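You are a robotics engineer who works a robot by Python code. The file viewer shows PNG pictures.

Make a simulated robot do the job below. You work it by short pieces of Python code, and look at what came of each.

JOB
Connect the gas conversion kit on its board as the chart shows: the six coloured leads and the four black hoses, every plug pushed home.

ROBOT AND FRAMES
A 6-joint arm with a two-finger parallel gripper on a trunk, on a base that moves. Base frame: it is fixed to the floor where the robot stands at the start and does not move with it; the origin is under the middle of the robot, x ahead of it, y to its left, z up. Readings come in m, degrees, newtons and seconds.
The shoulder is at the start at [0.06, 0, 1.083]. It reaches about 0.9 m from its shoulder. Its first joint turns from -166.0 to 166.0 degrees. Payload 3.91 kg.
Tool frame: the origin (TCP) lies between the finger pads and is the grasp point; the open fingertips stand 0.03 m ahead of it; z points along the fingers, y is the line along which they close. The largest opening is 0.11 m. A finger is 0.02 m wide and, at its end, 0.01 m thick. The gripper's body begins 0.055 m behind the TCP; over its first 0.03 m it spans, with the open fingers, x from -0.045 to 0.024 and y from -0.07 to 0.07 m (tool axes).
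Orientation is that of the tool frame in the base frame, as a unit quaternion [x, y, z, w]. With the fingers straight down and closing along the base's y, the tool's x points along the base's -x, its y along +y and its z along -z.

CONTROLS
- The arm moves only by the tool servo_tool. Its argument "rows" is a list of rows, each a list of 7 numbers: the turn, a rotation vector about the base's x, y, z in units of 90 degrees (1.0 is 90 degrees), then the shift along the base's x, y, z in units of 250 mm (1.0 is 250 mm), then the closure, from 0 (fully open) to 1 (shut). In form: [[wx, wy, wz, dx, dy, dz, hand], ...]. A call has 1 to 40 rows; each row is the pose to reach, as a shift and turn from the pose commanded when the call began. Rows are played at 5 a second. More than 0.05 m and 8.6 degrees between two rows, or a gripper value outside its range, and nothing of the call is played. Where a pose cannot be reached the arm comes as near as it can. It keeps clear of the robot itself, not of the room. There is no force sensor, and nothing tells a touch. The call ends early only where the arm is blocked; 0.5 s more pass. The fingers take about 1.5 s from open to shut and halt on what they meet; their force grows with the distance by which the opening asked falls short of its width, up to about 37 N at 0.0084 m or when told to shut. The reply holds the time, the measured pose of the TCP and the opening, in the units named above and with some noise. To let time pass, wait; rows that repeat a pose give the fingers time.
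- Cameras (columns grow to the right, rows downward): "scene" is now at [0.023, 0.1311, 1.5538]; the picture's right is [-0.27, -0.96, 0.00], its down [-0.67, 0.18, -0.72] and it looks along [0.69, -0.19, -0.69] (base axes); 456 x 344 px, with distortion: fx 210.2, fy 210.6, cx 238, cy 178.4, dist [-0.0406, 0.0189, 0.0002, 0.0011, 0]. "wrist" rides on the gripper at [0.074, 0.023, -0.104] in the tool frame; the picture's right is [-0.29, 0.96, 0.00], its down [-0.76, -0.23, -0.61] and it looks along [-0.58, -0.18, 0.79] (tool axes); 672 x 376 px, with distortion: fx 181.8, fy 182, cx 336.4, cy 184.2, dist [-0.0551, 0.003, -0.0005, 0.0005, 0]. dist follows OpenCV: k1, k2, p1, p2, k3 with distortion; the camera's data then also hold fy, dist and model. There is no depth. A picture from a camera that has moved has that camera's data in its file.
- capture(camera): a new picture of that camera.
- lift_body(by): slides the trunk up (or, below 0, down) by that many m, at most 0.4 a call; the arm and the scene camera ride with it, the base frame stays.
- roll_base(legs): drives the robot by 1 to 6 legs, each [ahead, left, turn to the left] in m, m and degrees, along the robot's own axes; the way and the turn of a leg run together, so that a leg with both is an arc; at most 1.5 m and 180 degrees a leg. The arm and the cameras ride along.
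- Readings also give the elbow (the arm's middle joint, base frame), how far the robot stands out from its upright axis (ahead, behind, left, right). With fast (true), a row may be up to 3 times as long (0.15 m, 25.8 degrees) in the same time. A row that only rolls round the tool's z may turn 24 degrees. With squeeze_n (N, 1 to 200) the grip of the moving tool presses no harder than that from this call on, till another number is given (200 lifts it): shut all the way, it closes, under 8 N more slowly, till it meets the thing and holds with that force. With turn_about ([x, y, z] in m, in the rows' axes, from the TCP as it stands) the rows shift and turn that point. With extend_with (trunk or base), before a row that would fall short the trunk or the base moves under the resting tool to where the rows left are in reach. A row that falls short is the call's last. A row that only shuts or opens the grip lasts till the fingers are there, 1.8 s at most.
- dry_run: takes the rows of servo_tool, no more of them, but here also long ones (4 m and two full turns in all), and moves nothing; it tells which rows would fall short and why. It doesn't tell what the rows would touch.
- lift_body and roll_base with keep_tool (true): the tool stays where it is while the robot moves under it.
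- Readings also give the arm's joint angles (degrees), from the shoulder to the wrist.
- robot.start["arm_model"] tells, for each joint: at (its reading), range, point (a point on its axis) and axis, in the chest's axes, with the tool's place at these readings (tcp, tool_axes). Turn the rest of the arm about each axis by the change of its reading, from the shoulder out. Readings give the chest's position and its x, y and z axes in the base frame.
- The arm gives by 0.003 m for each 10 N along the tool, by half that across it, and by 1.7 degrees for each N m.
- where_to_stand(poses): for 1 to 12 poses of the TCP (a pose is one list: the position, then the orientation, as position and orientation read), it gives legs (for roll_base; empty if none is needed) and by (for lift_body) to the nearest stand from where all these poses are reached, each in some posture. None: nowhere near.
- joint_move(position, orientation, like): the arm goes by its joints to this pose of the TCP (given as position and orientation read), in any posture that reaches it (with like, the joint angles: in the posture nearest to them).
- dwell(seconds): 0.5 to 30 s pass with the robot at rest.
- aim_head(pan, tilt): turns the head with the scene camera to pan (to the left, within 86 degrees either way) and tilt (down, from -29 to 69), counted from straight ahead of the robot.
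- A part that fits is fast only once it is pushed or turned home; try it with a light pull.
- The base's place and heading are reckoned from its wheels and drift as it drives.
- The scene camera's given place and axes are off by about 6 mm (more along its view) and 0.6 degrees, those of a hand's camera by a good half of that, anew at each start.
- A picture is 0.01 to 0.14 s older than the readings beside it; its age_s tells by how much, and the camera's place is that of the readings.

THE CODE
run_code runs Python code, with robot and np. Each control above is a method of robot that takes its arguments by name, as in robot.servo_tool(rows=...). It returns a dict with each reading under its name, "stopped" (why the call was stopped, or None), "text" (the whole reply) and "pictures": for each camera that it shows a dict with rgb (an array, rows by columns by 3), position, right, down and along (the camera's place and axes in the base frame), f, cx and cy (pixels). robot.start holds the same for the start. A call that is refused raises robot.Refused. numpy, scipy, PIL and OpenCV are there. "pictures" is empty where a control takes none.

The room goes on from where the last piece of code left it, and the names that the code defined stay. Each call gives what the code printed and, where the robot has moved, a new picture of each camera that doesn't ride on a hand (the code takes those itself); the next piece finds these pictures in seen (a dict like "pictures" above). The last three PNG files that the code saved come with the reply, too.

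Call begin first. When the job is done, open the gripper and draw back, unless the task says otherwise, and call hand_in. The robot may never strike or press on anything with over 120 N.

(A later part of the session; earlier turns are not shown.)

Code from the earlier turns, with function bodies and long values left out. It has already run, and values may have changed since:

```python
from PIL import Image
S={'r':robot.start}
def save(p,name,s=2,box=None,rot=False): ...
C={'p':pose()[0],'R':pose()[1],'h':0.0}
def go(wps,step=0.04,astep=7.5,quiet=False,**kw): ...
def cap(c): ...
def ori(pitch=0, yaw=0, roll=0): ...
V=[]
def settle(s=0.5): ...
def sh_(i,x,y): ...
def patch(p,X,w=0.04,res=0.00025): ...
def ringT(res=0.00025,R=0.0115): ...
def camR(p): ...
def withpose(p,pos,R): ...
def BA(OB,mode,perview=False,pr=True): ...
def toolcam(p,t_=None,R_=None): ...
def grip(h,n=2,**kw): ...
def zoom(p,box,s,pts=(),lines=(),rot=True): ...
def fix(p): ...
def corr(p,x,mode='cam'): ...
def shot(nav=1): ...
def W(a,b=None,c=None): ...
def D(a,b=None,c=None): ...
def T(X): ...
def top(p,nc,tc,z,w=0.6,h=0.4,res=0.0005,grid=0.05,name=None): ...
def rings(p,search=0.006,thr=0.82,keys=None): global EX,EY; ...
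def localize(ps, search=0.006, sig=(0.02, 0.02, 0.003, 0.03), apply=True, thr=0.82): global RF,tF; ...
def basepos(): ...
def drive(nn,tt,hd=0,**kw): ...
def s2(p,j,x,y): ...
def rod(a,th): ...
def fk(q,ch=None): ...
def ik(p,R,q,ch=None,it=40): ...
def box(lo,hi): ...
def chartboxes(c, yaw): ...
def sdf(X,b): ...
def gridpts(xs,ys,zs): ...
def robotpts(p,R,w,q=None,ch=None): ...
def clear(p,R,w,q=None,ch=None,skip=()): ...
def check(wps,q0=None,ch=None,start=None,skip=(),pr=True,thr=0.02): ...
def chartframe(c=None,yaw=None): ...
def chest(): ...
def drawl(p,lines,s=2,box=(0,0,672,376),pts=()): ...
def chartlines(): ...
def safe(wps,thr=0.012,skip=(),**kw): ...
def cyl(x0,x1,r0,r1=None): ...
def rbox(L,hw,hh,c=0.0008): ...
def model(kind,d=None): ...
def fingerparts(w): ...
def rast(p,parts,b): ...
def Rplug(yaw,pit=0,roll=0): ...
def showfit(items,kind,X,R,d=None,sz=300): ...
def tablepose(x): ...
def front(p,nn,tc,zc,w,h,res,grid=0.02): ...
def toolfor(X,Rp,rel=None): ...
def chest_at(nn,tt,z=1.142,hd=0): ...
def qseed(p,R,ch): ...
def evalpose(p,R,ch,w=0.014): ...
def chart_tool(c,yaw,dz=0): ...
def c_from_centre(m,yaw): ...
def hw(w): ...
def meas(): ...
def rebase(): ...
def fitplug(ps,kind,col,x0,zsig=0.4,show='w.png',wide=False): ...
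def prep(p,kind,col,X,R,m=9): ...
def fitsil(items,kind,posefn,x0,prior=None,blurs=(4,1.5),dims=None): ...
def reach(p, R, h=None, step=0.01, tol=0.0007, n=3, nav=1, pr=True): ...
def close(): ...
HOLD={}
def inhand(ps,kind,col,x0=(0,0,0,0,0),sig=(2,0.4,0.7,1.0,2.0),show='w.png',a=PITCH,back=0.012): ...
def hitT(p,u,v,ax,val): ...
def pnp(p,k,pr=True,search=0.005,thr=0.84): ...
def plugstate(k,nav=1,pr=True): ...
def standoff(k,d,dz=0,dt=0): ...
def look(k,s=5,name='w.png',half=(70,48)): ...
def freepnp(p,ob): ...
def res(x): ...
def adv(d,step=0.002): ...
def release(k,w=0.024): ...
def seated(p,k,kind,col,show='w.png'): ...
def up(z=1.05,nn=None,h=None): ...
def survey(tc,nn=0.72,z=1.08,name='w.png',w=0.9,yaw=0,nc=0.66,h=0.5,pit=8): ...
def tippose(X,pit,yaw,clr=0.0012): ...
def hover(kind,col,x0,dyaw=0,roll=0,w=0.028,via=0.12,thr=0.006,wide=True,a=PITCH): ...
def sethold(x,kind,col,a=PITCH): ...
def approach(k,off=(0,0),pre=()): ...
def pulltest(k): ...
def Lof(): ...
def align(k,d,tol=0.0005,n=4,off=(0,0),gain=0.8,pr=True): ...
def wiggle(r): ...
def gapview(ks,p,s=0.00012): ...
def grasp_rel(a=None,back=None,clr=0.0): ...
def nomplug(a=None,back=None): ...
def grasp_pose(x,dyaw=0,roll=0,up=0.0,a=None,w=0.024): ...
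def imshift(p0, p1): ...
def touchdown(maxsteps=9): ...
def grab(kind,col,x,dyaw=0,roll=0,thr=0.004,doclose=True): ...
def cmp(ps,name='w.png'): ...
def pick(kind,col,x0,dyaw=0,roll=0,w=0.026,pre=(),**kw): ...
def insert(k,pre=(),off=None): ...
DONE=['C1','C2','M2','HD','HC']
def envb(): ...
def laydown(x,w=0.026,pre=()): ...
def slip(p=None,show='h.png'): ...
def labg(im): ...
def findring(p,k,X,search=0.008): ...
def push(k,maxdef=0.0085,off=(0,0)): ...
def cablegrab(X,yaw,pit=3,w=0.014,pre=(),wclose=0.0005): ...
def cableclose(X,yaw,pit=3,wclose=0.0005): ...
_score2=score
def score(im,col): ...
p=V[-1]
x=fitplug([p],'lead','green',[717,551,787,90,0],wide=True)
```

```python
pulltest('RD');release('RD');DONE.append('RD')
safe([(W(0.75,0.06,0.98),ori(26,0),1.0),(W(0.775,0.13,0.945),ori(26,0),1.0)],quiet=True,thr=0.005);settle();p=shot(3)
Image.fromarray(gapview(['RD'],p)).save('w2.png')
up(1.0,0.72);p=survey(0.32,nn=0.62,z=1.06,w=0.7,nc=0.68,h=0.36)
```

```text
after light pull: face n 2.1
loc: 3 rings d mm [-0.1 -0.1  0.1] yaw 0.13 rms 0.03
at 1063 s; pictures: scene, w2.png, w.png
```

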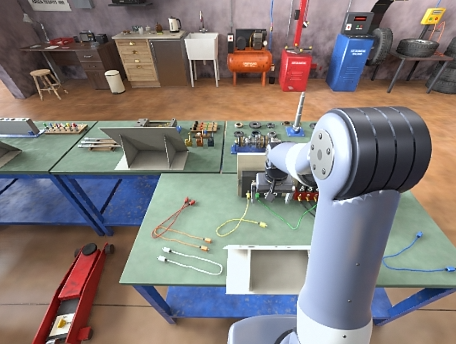

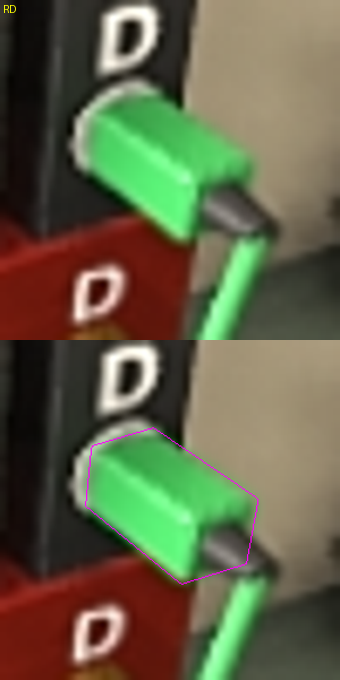

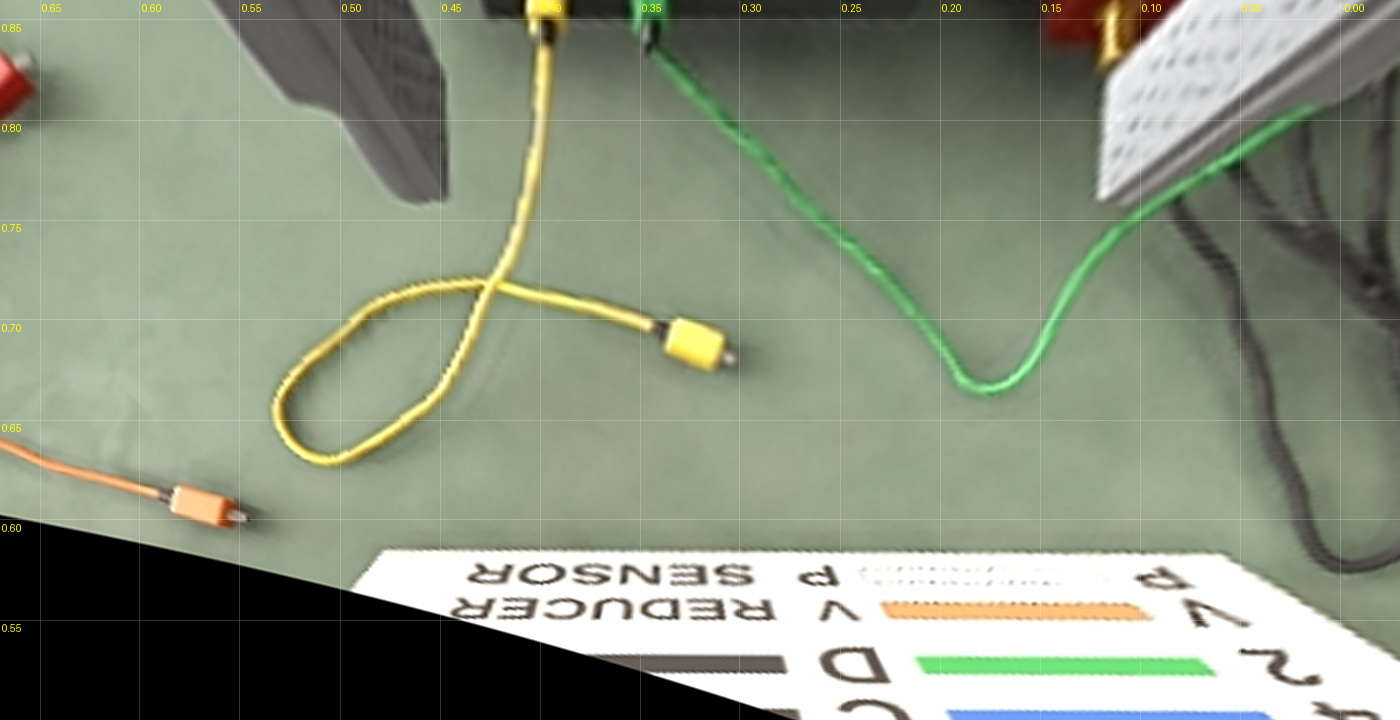

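```python
BACK=0.0135
x=pick('lead','yellow',[683,309,787,-108,0],dyaw=8,w=0.030,pre=[(W(0.68,0.32,0.98),ori(15,-50),0.75)]);cmp([HOLD['pic'],V[-1]],'g.png')
```

```text
loc: 6 rings d mm [-0.9  0.2 -0.4] yaw -0.02 rms 0.15
plug [ 682.3  310.3  787.  -115.    -0. ] cost 9.2
plug [ 682.3  310.3  787.  -115.    -0. ] cost 9.2
 reach err [ 0.5 -1.2  1.6] [-0.1  0.2  0.3]
 reach err [-1.4  0.1 -0.3] [ 0.4  0.1 -0.2]
touch 0.5:(0.20,4.53) 0.8:(-0.06,-0.13) 0.4:(0.71,1.64) 0.4:(-0.07,-0.14) 0.4:(-0.00,-0.02)
inhand [ 0.34  0.2   0.01 -2.44 -0.03] cost 8.7
width 0.013
inhand [ 0.39 -0.13  0.01  0.19 -0.06] cost 5.4
lifted, width 0.013
at 1081 s; pictures: scene, h.png, w.png, g.png
```

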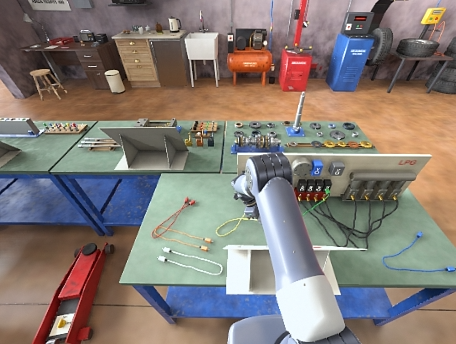

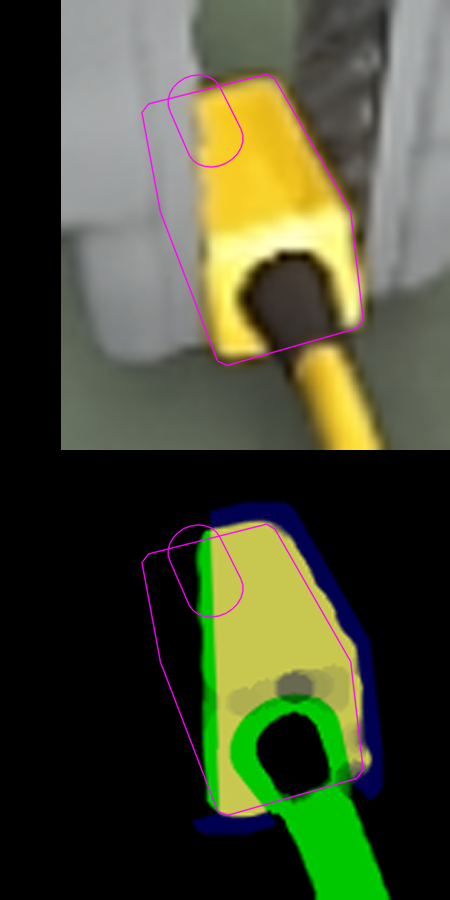

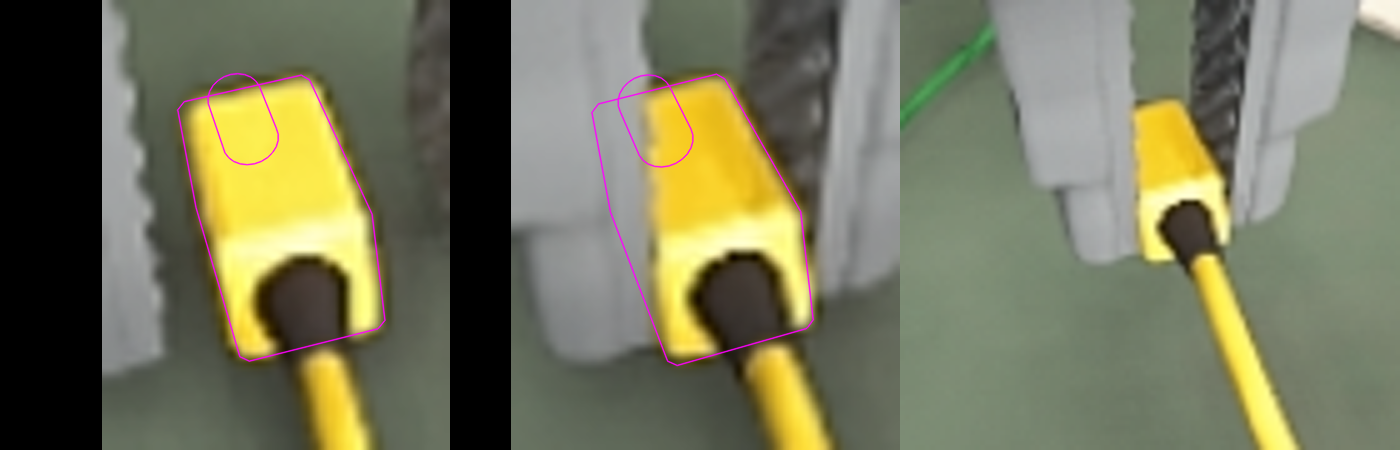

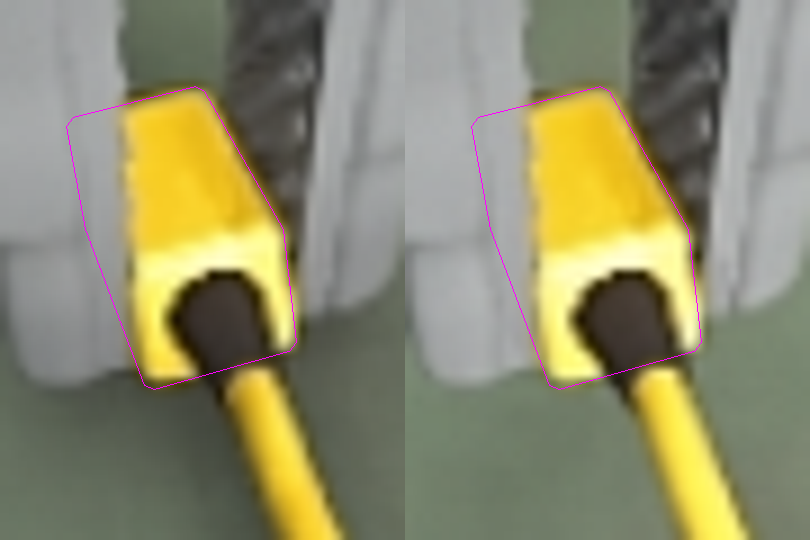

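```python
ok=insert('RA',pre=[(W(0.68,0.23,0.89),ori(26,-80),1.0),(W(0.72,0.145,0.945),ori(26,-20),1.0)],off=(0,-0.0003))
```

```text
loc: 15 rings d mm [ 1.  -1.3  0.6] yaw -0.12 rms 0.12
face n -42.2 | tip t 0.48 z -1.97 | yaw -0.0 pitch -0.2  [RC C4 C3 CP CV HCl HDl M1l M2l M3l C4l C3l C2l C1l CPl CVl] shift [-0.  -0.1 -0.1] sd [0.2 0.2 0.1] rms 0.2
face n -21.7 | tip t 0.38 z -0.85 | yaw -0.1 pitch -0.2  [RC C4 C3 CP CV HBl HCl HDl RCl RDl M1l C4l C3l C2l C1l CPl CVl] shift [-0.2 -0.8 -0.2] sd [0.1 0.2 0.1] rms 0.3
face n -21.7 | tip t 0.38 z -0.85 | yaw -0.1 pitch -0.2  [RC C4 C3 CP CV HBl HCl HDl RCl RDl M1l C4l C3l C2l C1l CPl CVl] shift [-0.2 -0.8 -0.2] sd [0.1 0.2 0.1] rms 0.3
face n -11.3 | tip t -0.55 z 0.09 | yaw -0.1 pitch -0.2  [RC C4 C3 CP HBl HCl HDl RCl RDl M1l C4l C3l C2l C1l CPl] shift [ 0.  -0.6 -0. ] sd [0.1 0.2 0.1] rms 0.3
face n -11.3 | tip t 0.60 z 1.06 | yaw -0.1 pitch -0.2  [RC C4 C3 CP HBl HCl HDl RCl RDl M1l C4l C3l C2l C1l CPl] shift [-0.4 -0.2  0.3] sd [0.1 0.2 0.1] rms 0.3
face n -11.2 | tip t 0.19 z -0.54 | yaw -0.1 pitch -0.2  [RC C4 C3 CP HBl HCl HDl RCl RDl M1l C4l C3l C2l C1l CPl] shift [-0.9 -0.1  0.5] sd [0.1 0.2 0.1] rms 0.3
push face(defl|t,z): -8.1(1.4|0.1,-1.0) -6.7(2.0|0.0,-0.9) -4.8(3.1|0.0,-1.0) -3.9(5.2|-0.0,-1.0) 0.4(3.9|-0.0,-1.0) 0.8(5.3|-0.0,-1.0) 0.8(7.1|-0.0,-1.0)
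unloaded face n 0.7
ok True width 0.013
at 1104 s; pictures: scene, w.png, h.png
```

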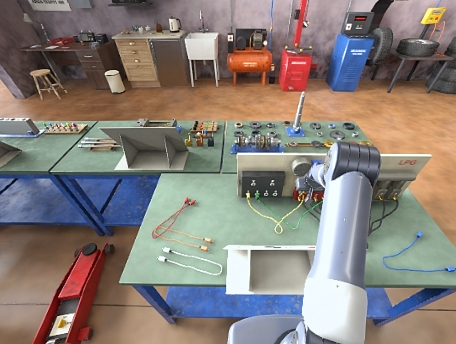

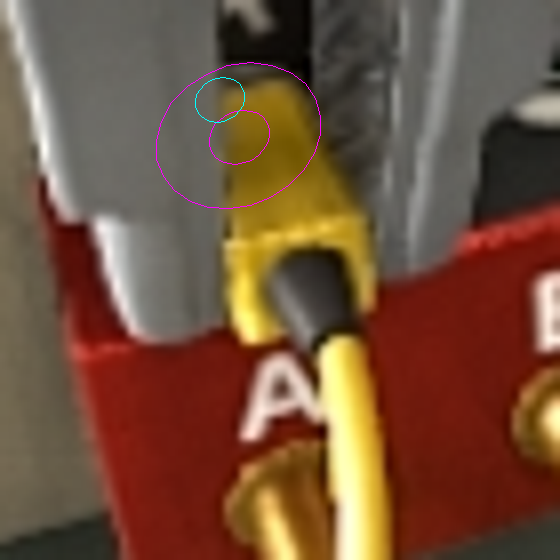

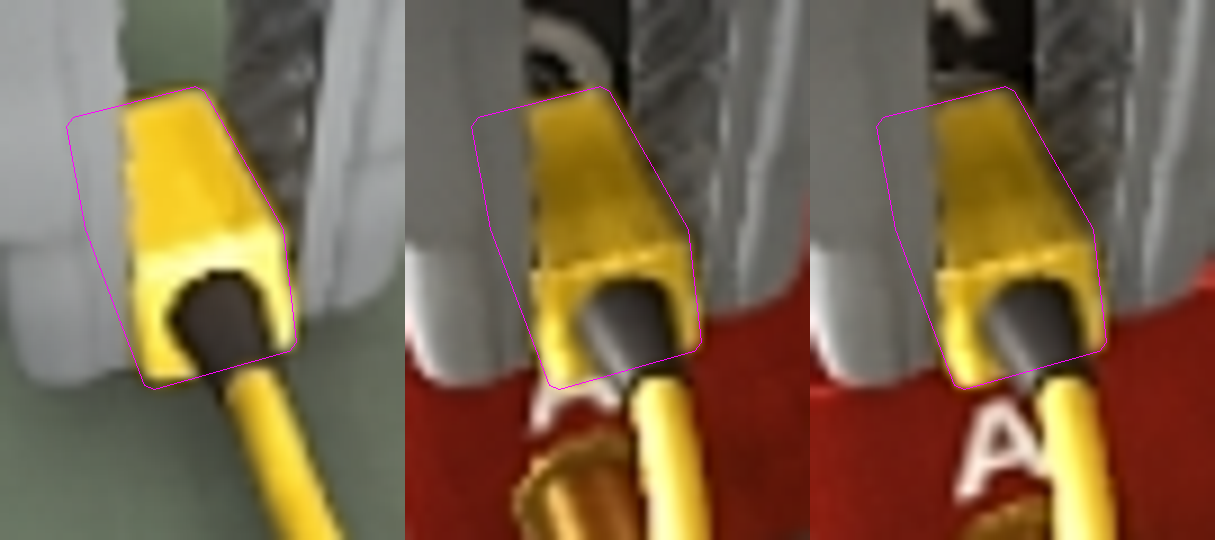

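```python
pulltest('RA');release('RA');DONE.append('RA');up(1.02,0.72)
safe([(W(0.64,0.27,1.15),ori(12,0),0.7)],quiet=True)
drive(0.105,0.52)
safe([(W(0.68,0.45,1.06),ori(20,0),0.0)],quiet=True);settle();p=shot();localize([p],0.02);localize([p])
p=survey(0.66,nn=0.66,z=1.1,w=0.6,nc=0.68,h=0.48,pit=8,name='s.png')
x=hover('lead','red',[845,704,787,0,0],w=0.026)
```

```text
after light pull: face n 0.7
base (array([0.1031, 0.5197]), np.float64(0.8946183903716971)) None tcp [0.6352 0.5071 1.1487]
loc: 9 rings d mm [-1.8 -2.8  0.4] yaw -0.13 rms 0.08
loc: 10 rings d mm [-0.  0.  0.] yaw 0.00 rms 0.08
too few rings 1
loc: 5 rings d mm [ 0.1 -0.1 -0.7] yaw 0.01 rms 0.06
plug [843.2 700.9 787.  -11.2  -0.1] cost 4.7
plug [843.2 700.8 787.  -11.2  -0. ] cost 4.7
at 1122 s; pictures: scene, s.png, w.png
```

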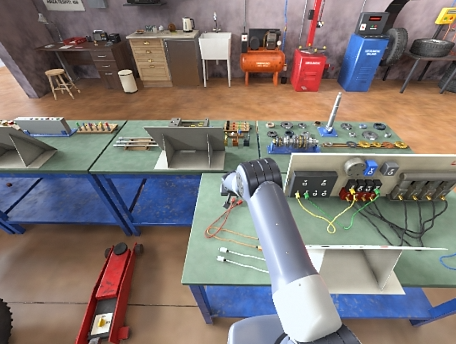

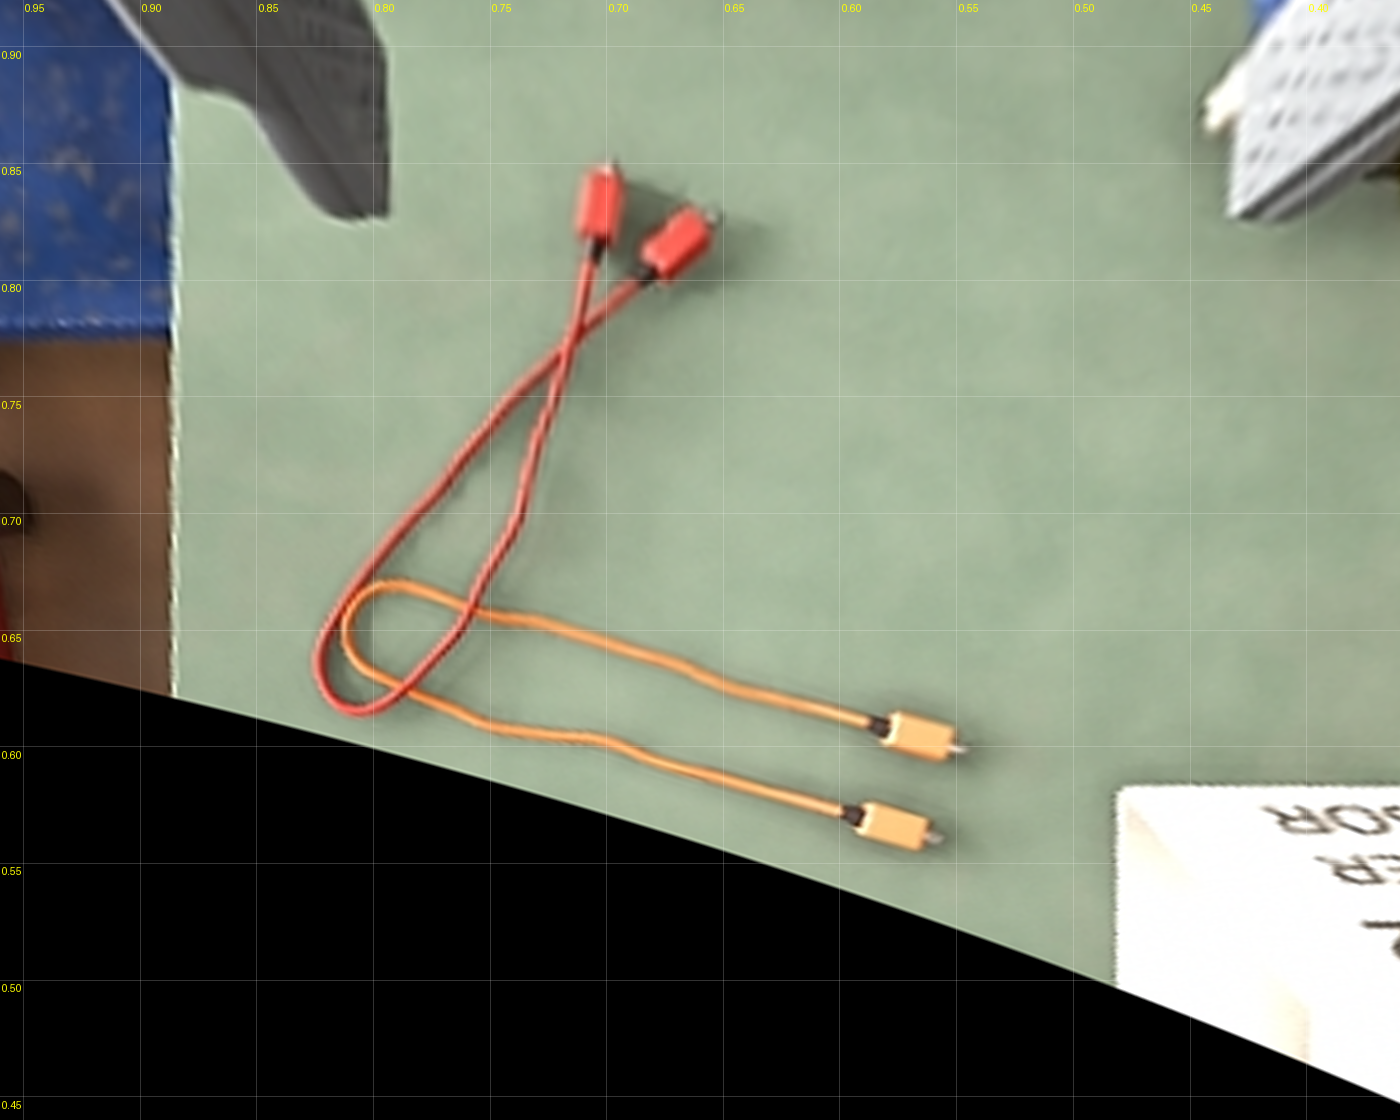

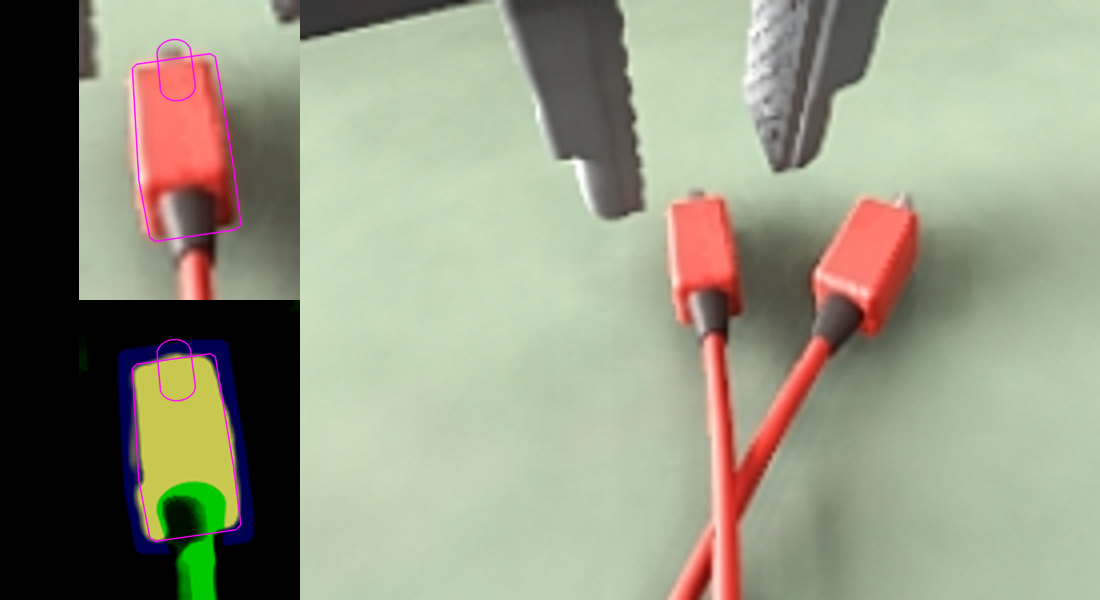

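```python
go([(None,None,hw(0.021))]*3,quiet=True)
grab('lead','red',x);cmp([HOLD['pic'],V[-1]],'g.png')
if S['r']['width']>0.012:
    safe([(W(0.78,0.72,1.0),ori(26,-10),1.0),(W(0.74,0.72,1.2),ori(26,0),1.0),(W(0.75,0.62,1.38),ori(26,0),1.0)],thr=0.0,step=0.02,astep=5);settle(2)
    save(cap('scene'),'s.png',4,(150,50,400,290))
```

```text
reach err [0.2 0.2 0.5] [-0.3  0.   0.2]
 reach err [-1.2  1.1  0.3] [ 0.2 -0.  -0.2]
touch 1.5:(1.04,1.81) 0.1:(-1.11,2.04) -0.8:(0.36,0.50) -0.8:(0.13,0.06) -0.8:(-0.01,0.07)
inhand [ 1.38 -0.26  0.    2.63 -0.04] cost 3.4
width 0.0132
inhand [ 1.55 -0.12  0.01  0.18 -0.08] cost 2.8
lifted, width 0.0132
t=1143 p [0.8793 0.3798 1.3823] err mm [0.4 2.1 2.3] deg [ 0.2  0.  -0.3] w 0.0132 J [-11.0, 35.1, 0.0, 30.8, -5.0, 88.6, 11.1]
at 1147 s; pictures: scene, w.png, g.png, s.png
```

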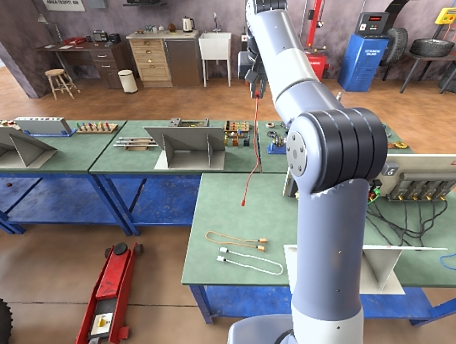

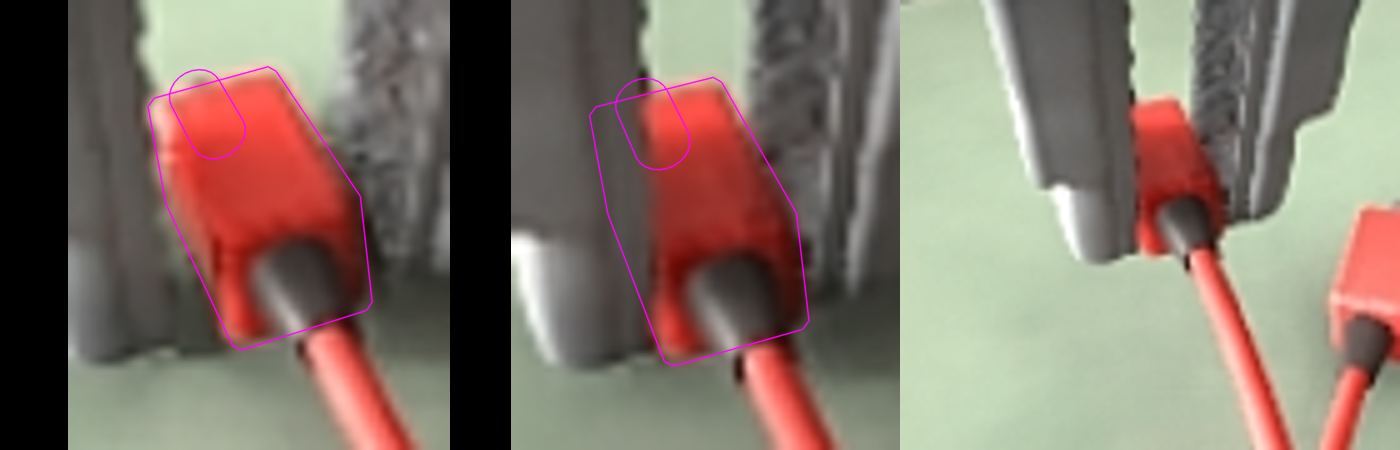

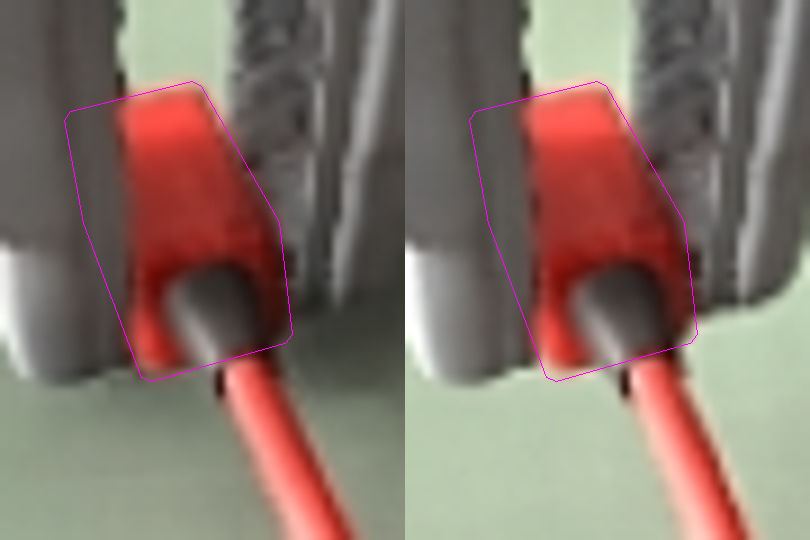

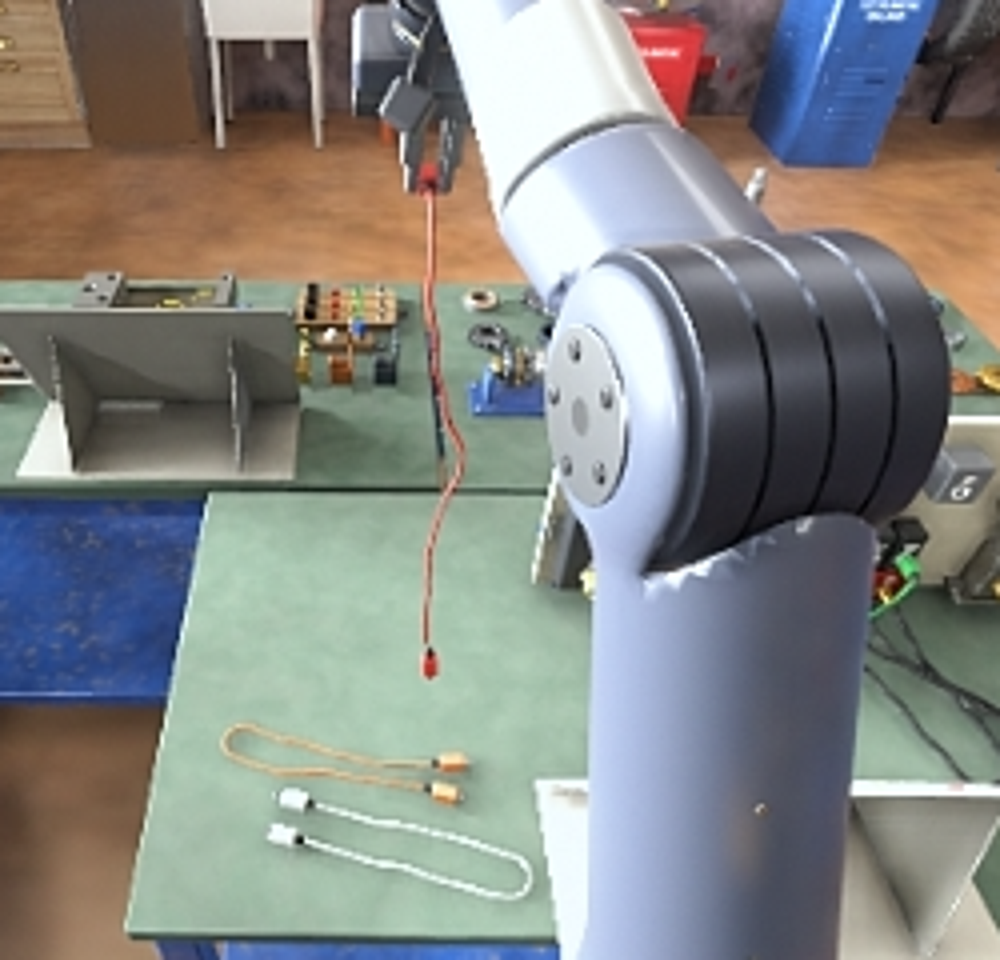

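```python
import inspect
p=shot(2);s=cap('scene')
Image.fromarray(p['rgb']).resize((1344,752)).save('a.png')
Image.fromarray(s['rgb']).resize((1368,1032)).save('b.png')
print(T(C['p']),basepos(),S['r']['width'])
```

```text
[0.75 0.62 1.38] (array([0.1042, 0.5212]), np.float64(1.0097713258364784)) 0.0132
at 1153 s; pictures: a.png, b.png
```

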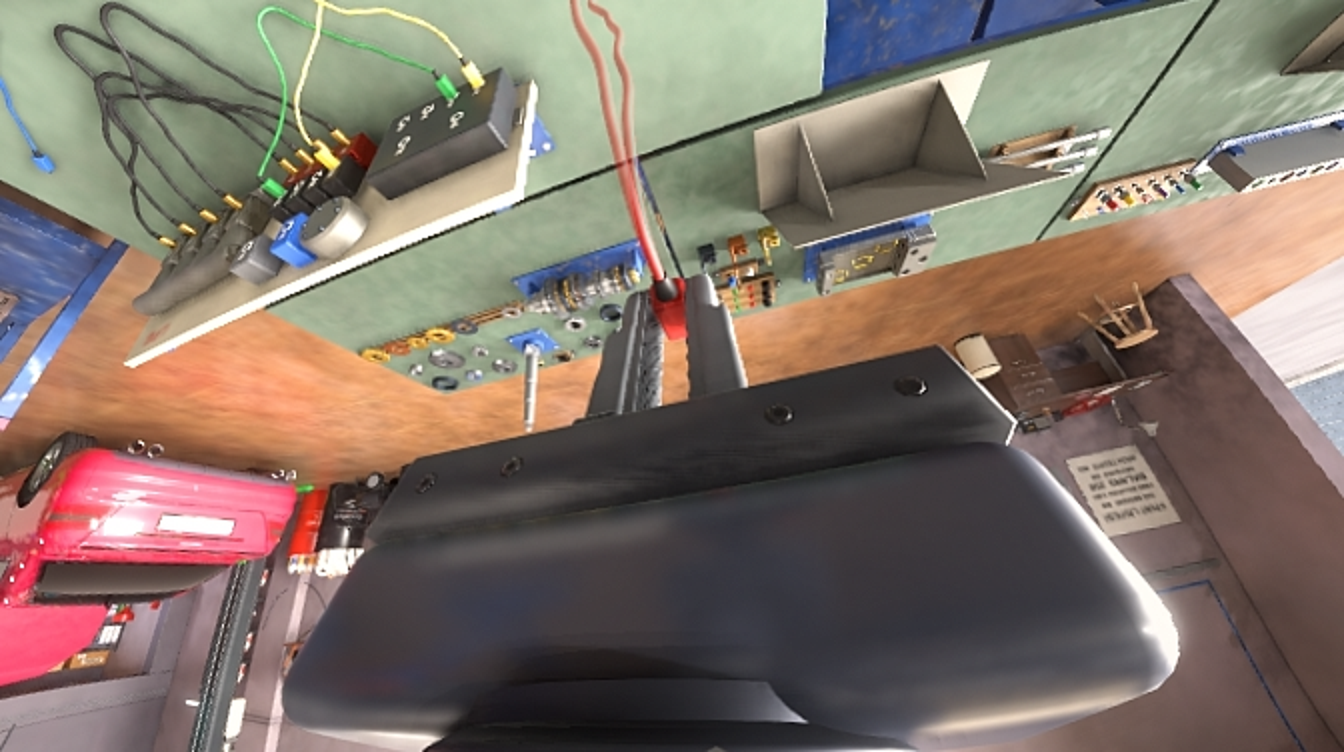

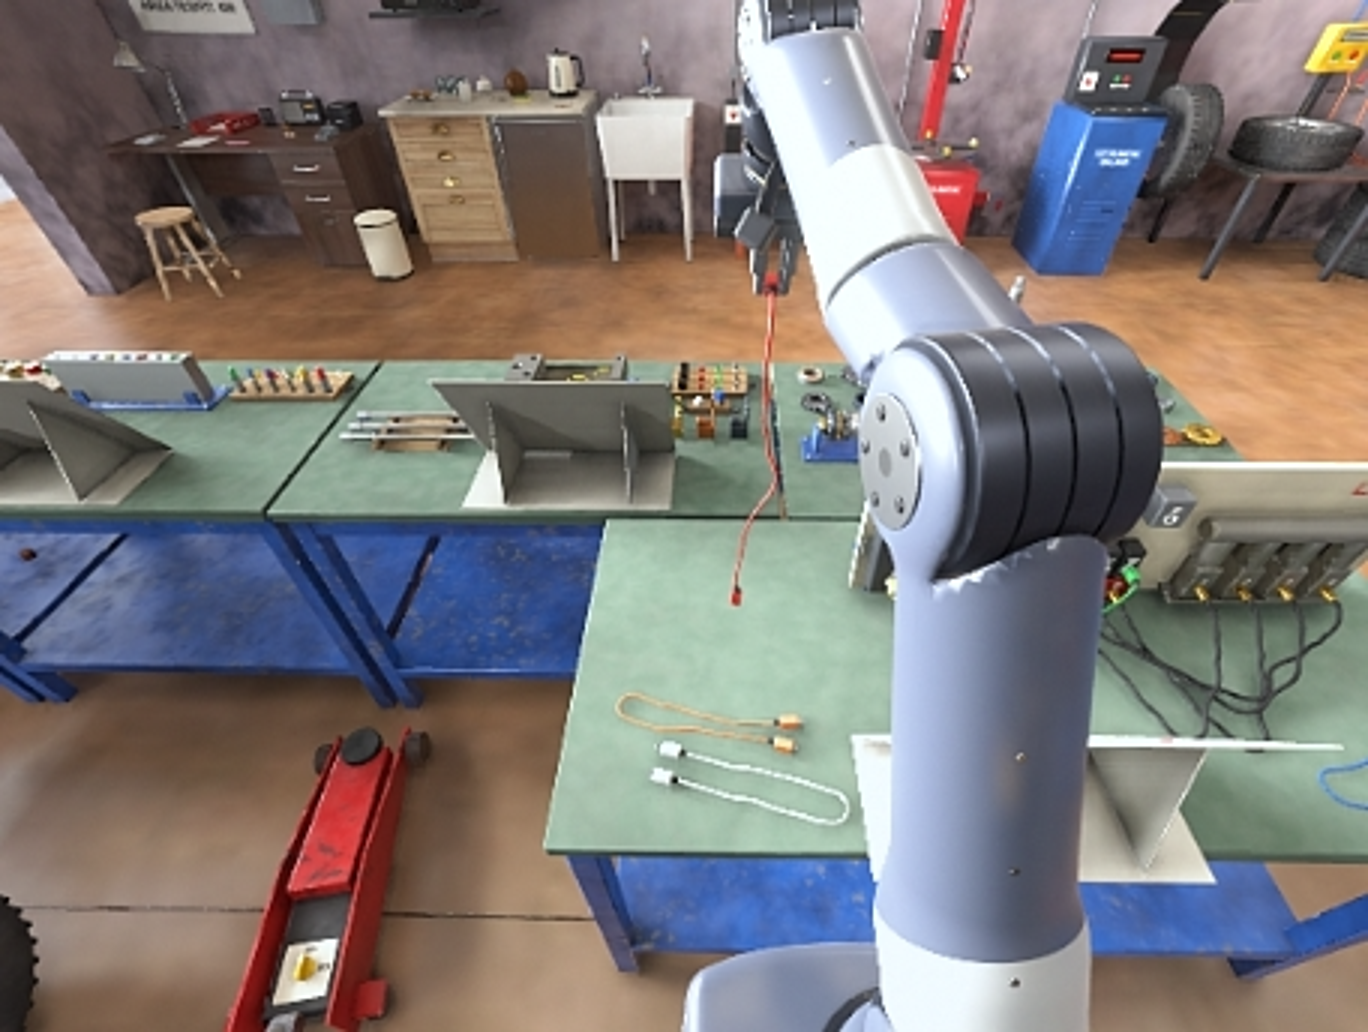

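```python
R0=ori(26,0)
safe([(W(0.77,0.62,1.34),R0,1.0),(W(0.77,0.61,1.29),R0,1.0),(W(0.765,0.56,1.23),R0,1.0)],step=0.012,quiet=True);settle()
s=cap('scene');Image.fromarray(s['rgb']).crop((150,60,456,320)).resize((1224,1040)).save('a.png')
print(S['r']['width'])
```

```text
0.0132
at 1161 s; pictures: scene, a.png
```

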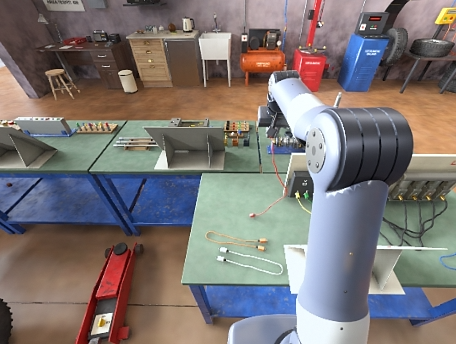

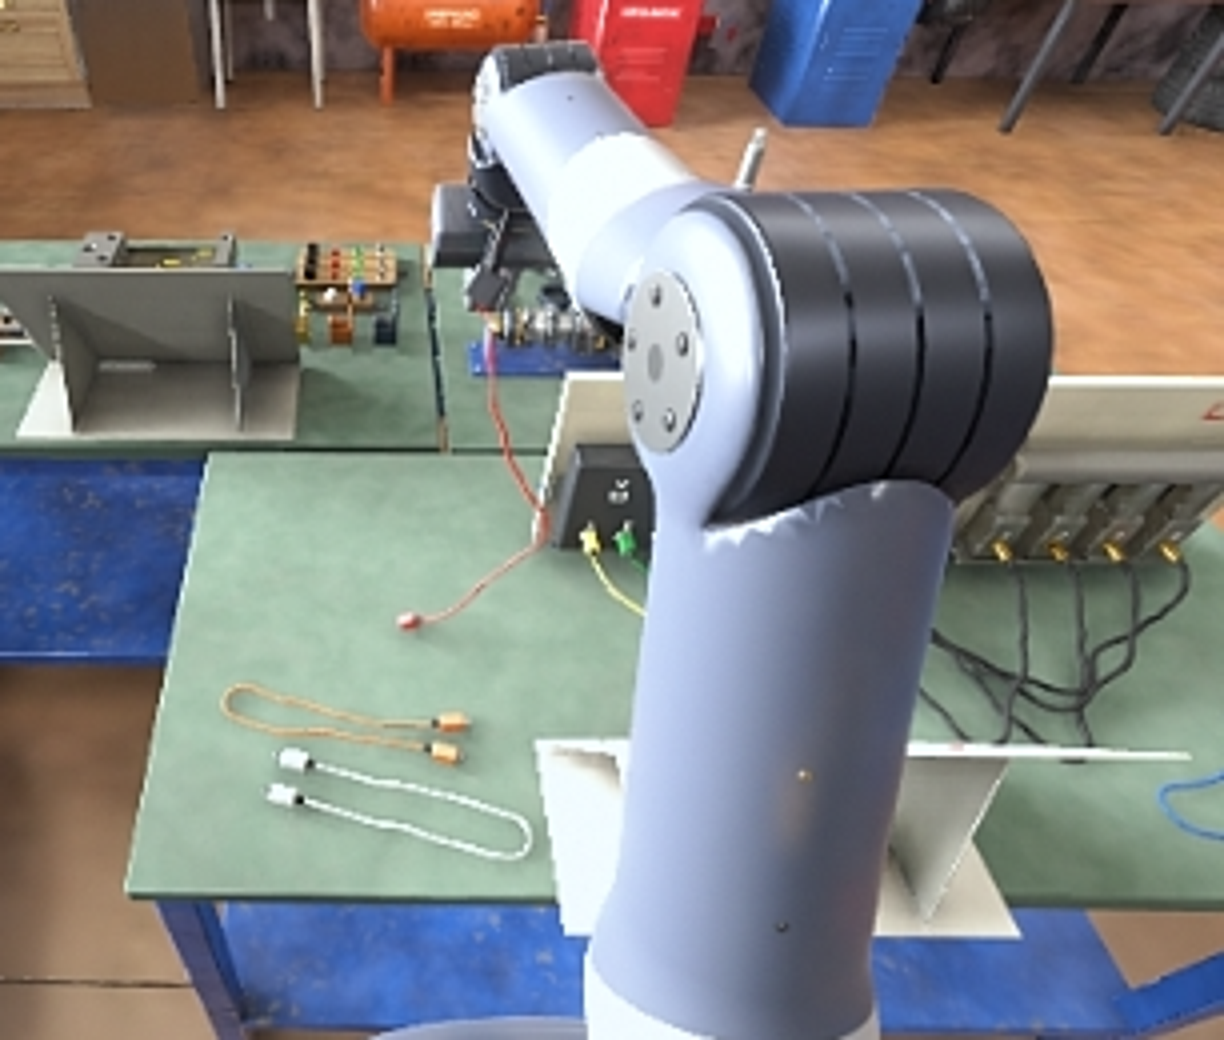

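```python
safe([(W(0.755,0.43,1.12),R0,1.0),(W(0.74,0.31,0.97),R0,1.0)],step=0.015,quiet=True);settle()
p=shot(2);localize([p],0.02);localize([p]);save(p,'a.png',2,rot=True)
print(S['r']['width']);slip(p)
```

```text
loc: 18 rings d mm [ 0.  -0.5 -0. ] yaw 0.01 rms 0.10
loc: 18 rings d mm [-0.  0.  0.] yaw 0.00 rms 0.10
0.0132
inhand [ 1.47 -0.12  0.31  0.16 -0.  ] cost 2.6
inhand [ 1.45 -0.15  1.06  0.17  0.  ] cost 6.0
slip z 0.7
at 1168 s; pictures: scene, a.png, h.png
```

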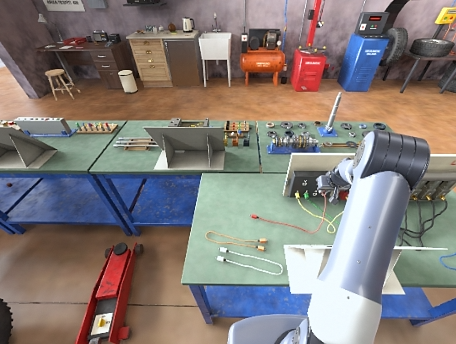

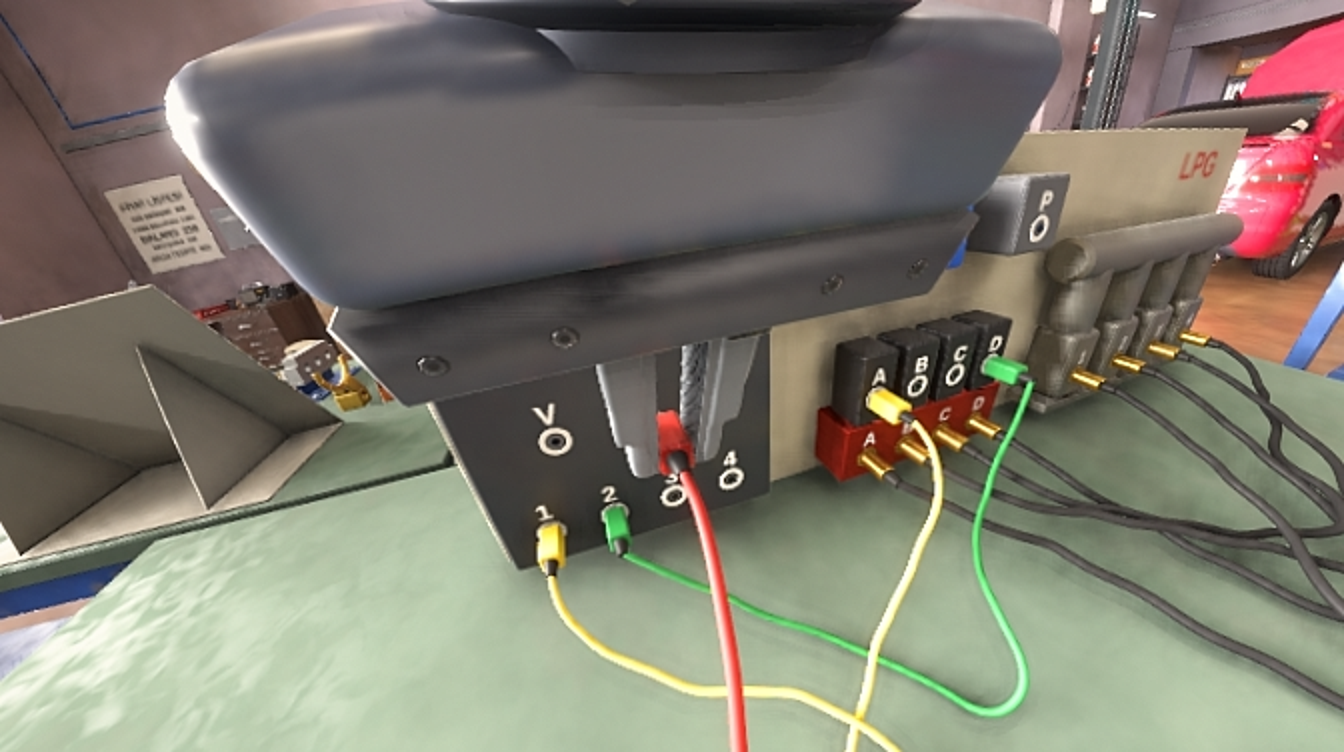

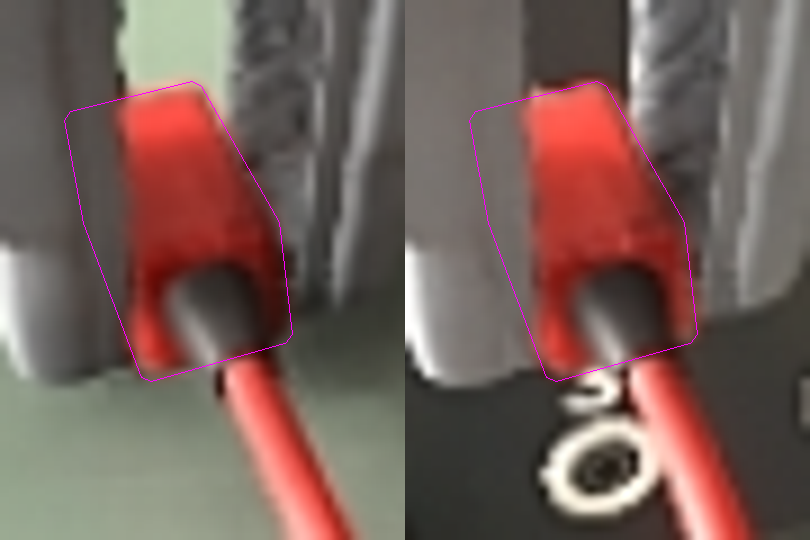

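```python
ok=insert('C3',off=(0,-0.0008))
```

```text
loc: 7 rings d mm [ 0.3 -0.8 -0.6] yaw -0.02 rms 0.09
face n -40.4 | tip t 1.18 z -0.12 | yaw -0.2 pitch -0.2  [RC P HAl HBl HDl RCl RDl] shift [-0.1  0.  -0. ] sd [0.9 0.8 0.7] rms 0.2
face n -21.3 | tip t -0.53 z -0.18 | yaw -0.2 pitch -0.1  [RC P HAl HBl HDl RBl RCl RDl C2l C1l] shift [ 0.6 -2.4 -0.3] sd [0.4 0.2 0.3] rms 0.2
face n -21.3 | tip t -0.53 z -0.18 | yaw -0.2 pitch -0.1  [RC P HAl HBl HDl RBl RCl RDl C2l C1l] shift [ 0.6 -2.4 -0.3] sd [0.4 0.2 0.3] rms 0.2
face n -12.6 | tip t 0.51 z -1.06 | yaw -0.2 pitch -0.2  [RC P HAl HBl HDl RBl RCl RDl C2l] shift [ 1.3 -1.1 -1.3] sd [0.6 0.3 0.3] rms 0.3
face n -12.6 | tip t 0.50 z -1.07 | yaw -0.2 pitch -0.2  [RC P HAl HBl HDl RBl RCl RDl C2l] shift [ 1.3 -1.1 -1.3] sd [0.6 0.3 0.3] rms 0.3
face n -11.5 | tip t -0.71 z -1.22 | yaw -0.2 pitch -0.1  [RC P HAl HBl HDl RBl RCl RDl C2l] shift [ 0.4 -1.6 -1.6] sd [0.5 0.3 0.3] rms 0.3
push face(defl|t,z): -7.0(0.3|0.1,-0.6) -5.1(1.4|0.1,-0.8) -4.2(3.5|0.1,-0.7) -1.2(3.5|0.0,-0.9) 0.3(3.8|-0.0,-0.8) 0.7(5.2|0.0,-0.8) 0.8(6.9|-0.1,-0.9) 1.2(8.3|-0.0,-1.5)
unloaded face n 1.0
ok True width 0.0132
at 1187 s; pictures: scene, w.png, h.png
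```

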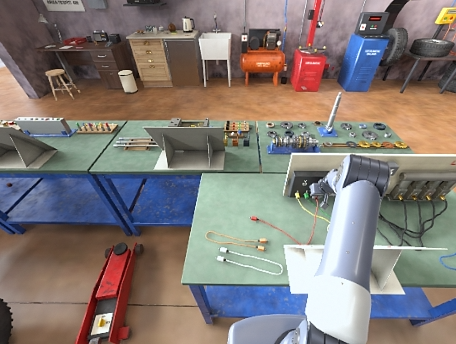

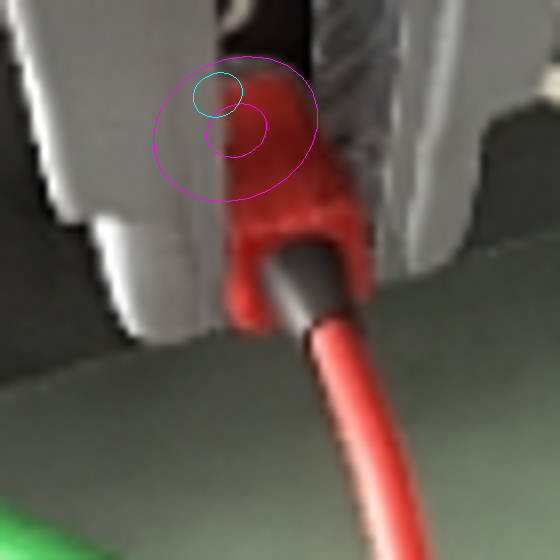

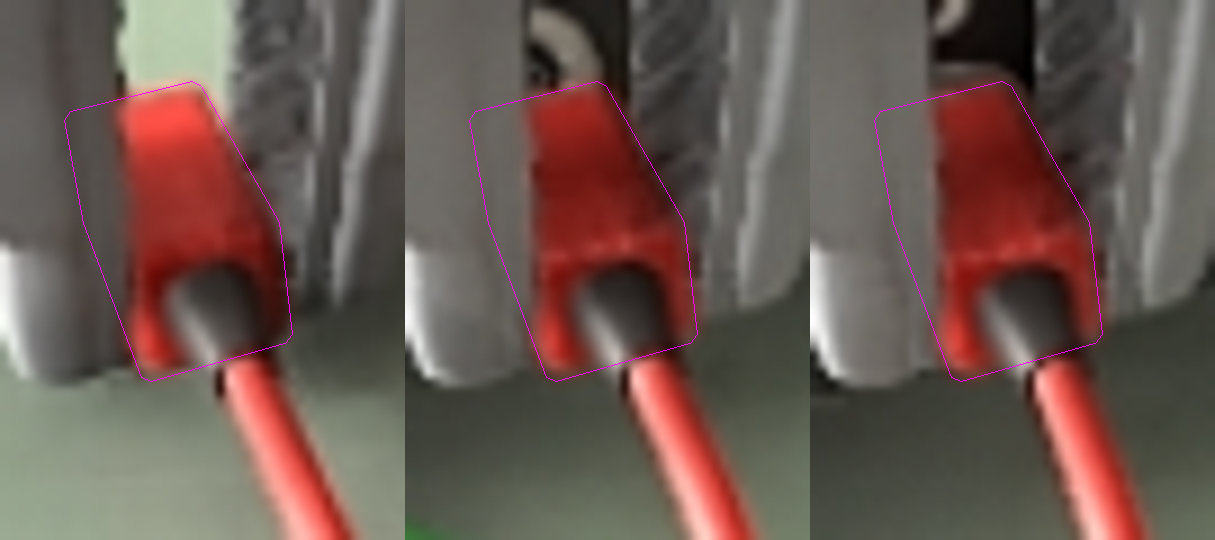

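```python
f=pulltest('C3')
if f>-0.001:
    release('C3');DONE.append('C3');up(1.08)
    p=survey(0.58,nn=0.76,z=1.05,nc=0.68,w=0.6,h=0.4)
```

```text
after light pull: face n 0.9
loc: 4 rings d mm [0.2 0.5 0.1] yaw 0.02 rms 0.05
at 1196 s; pictures: scene, w.png
```

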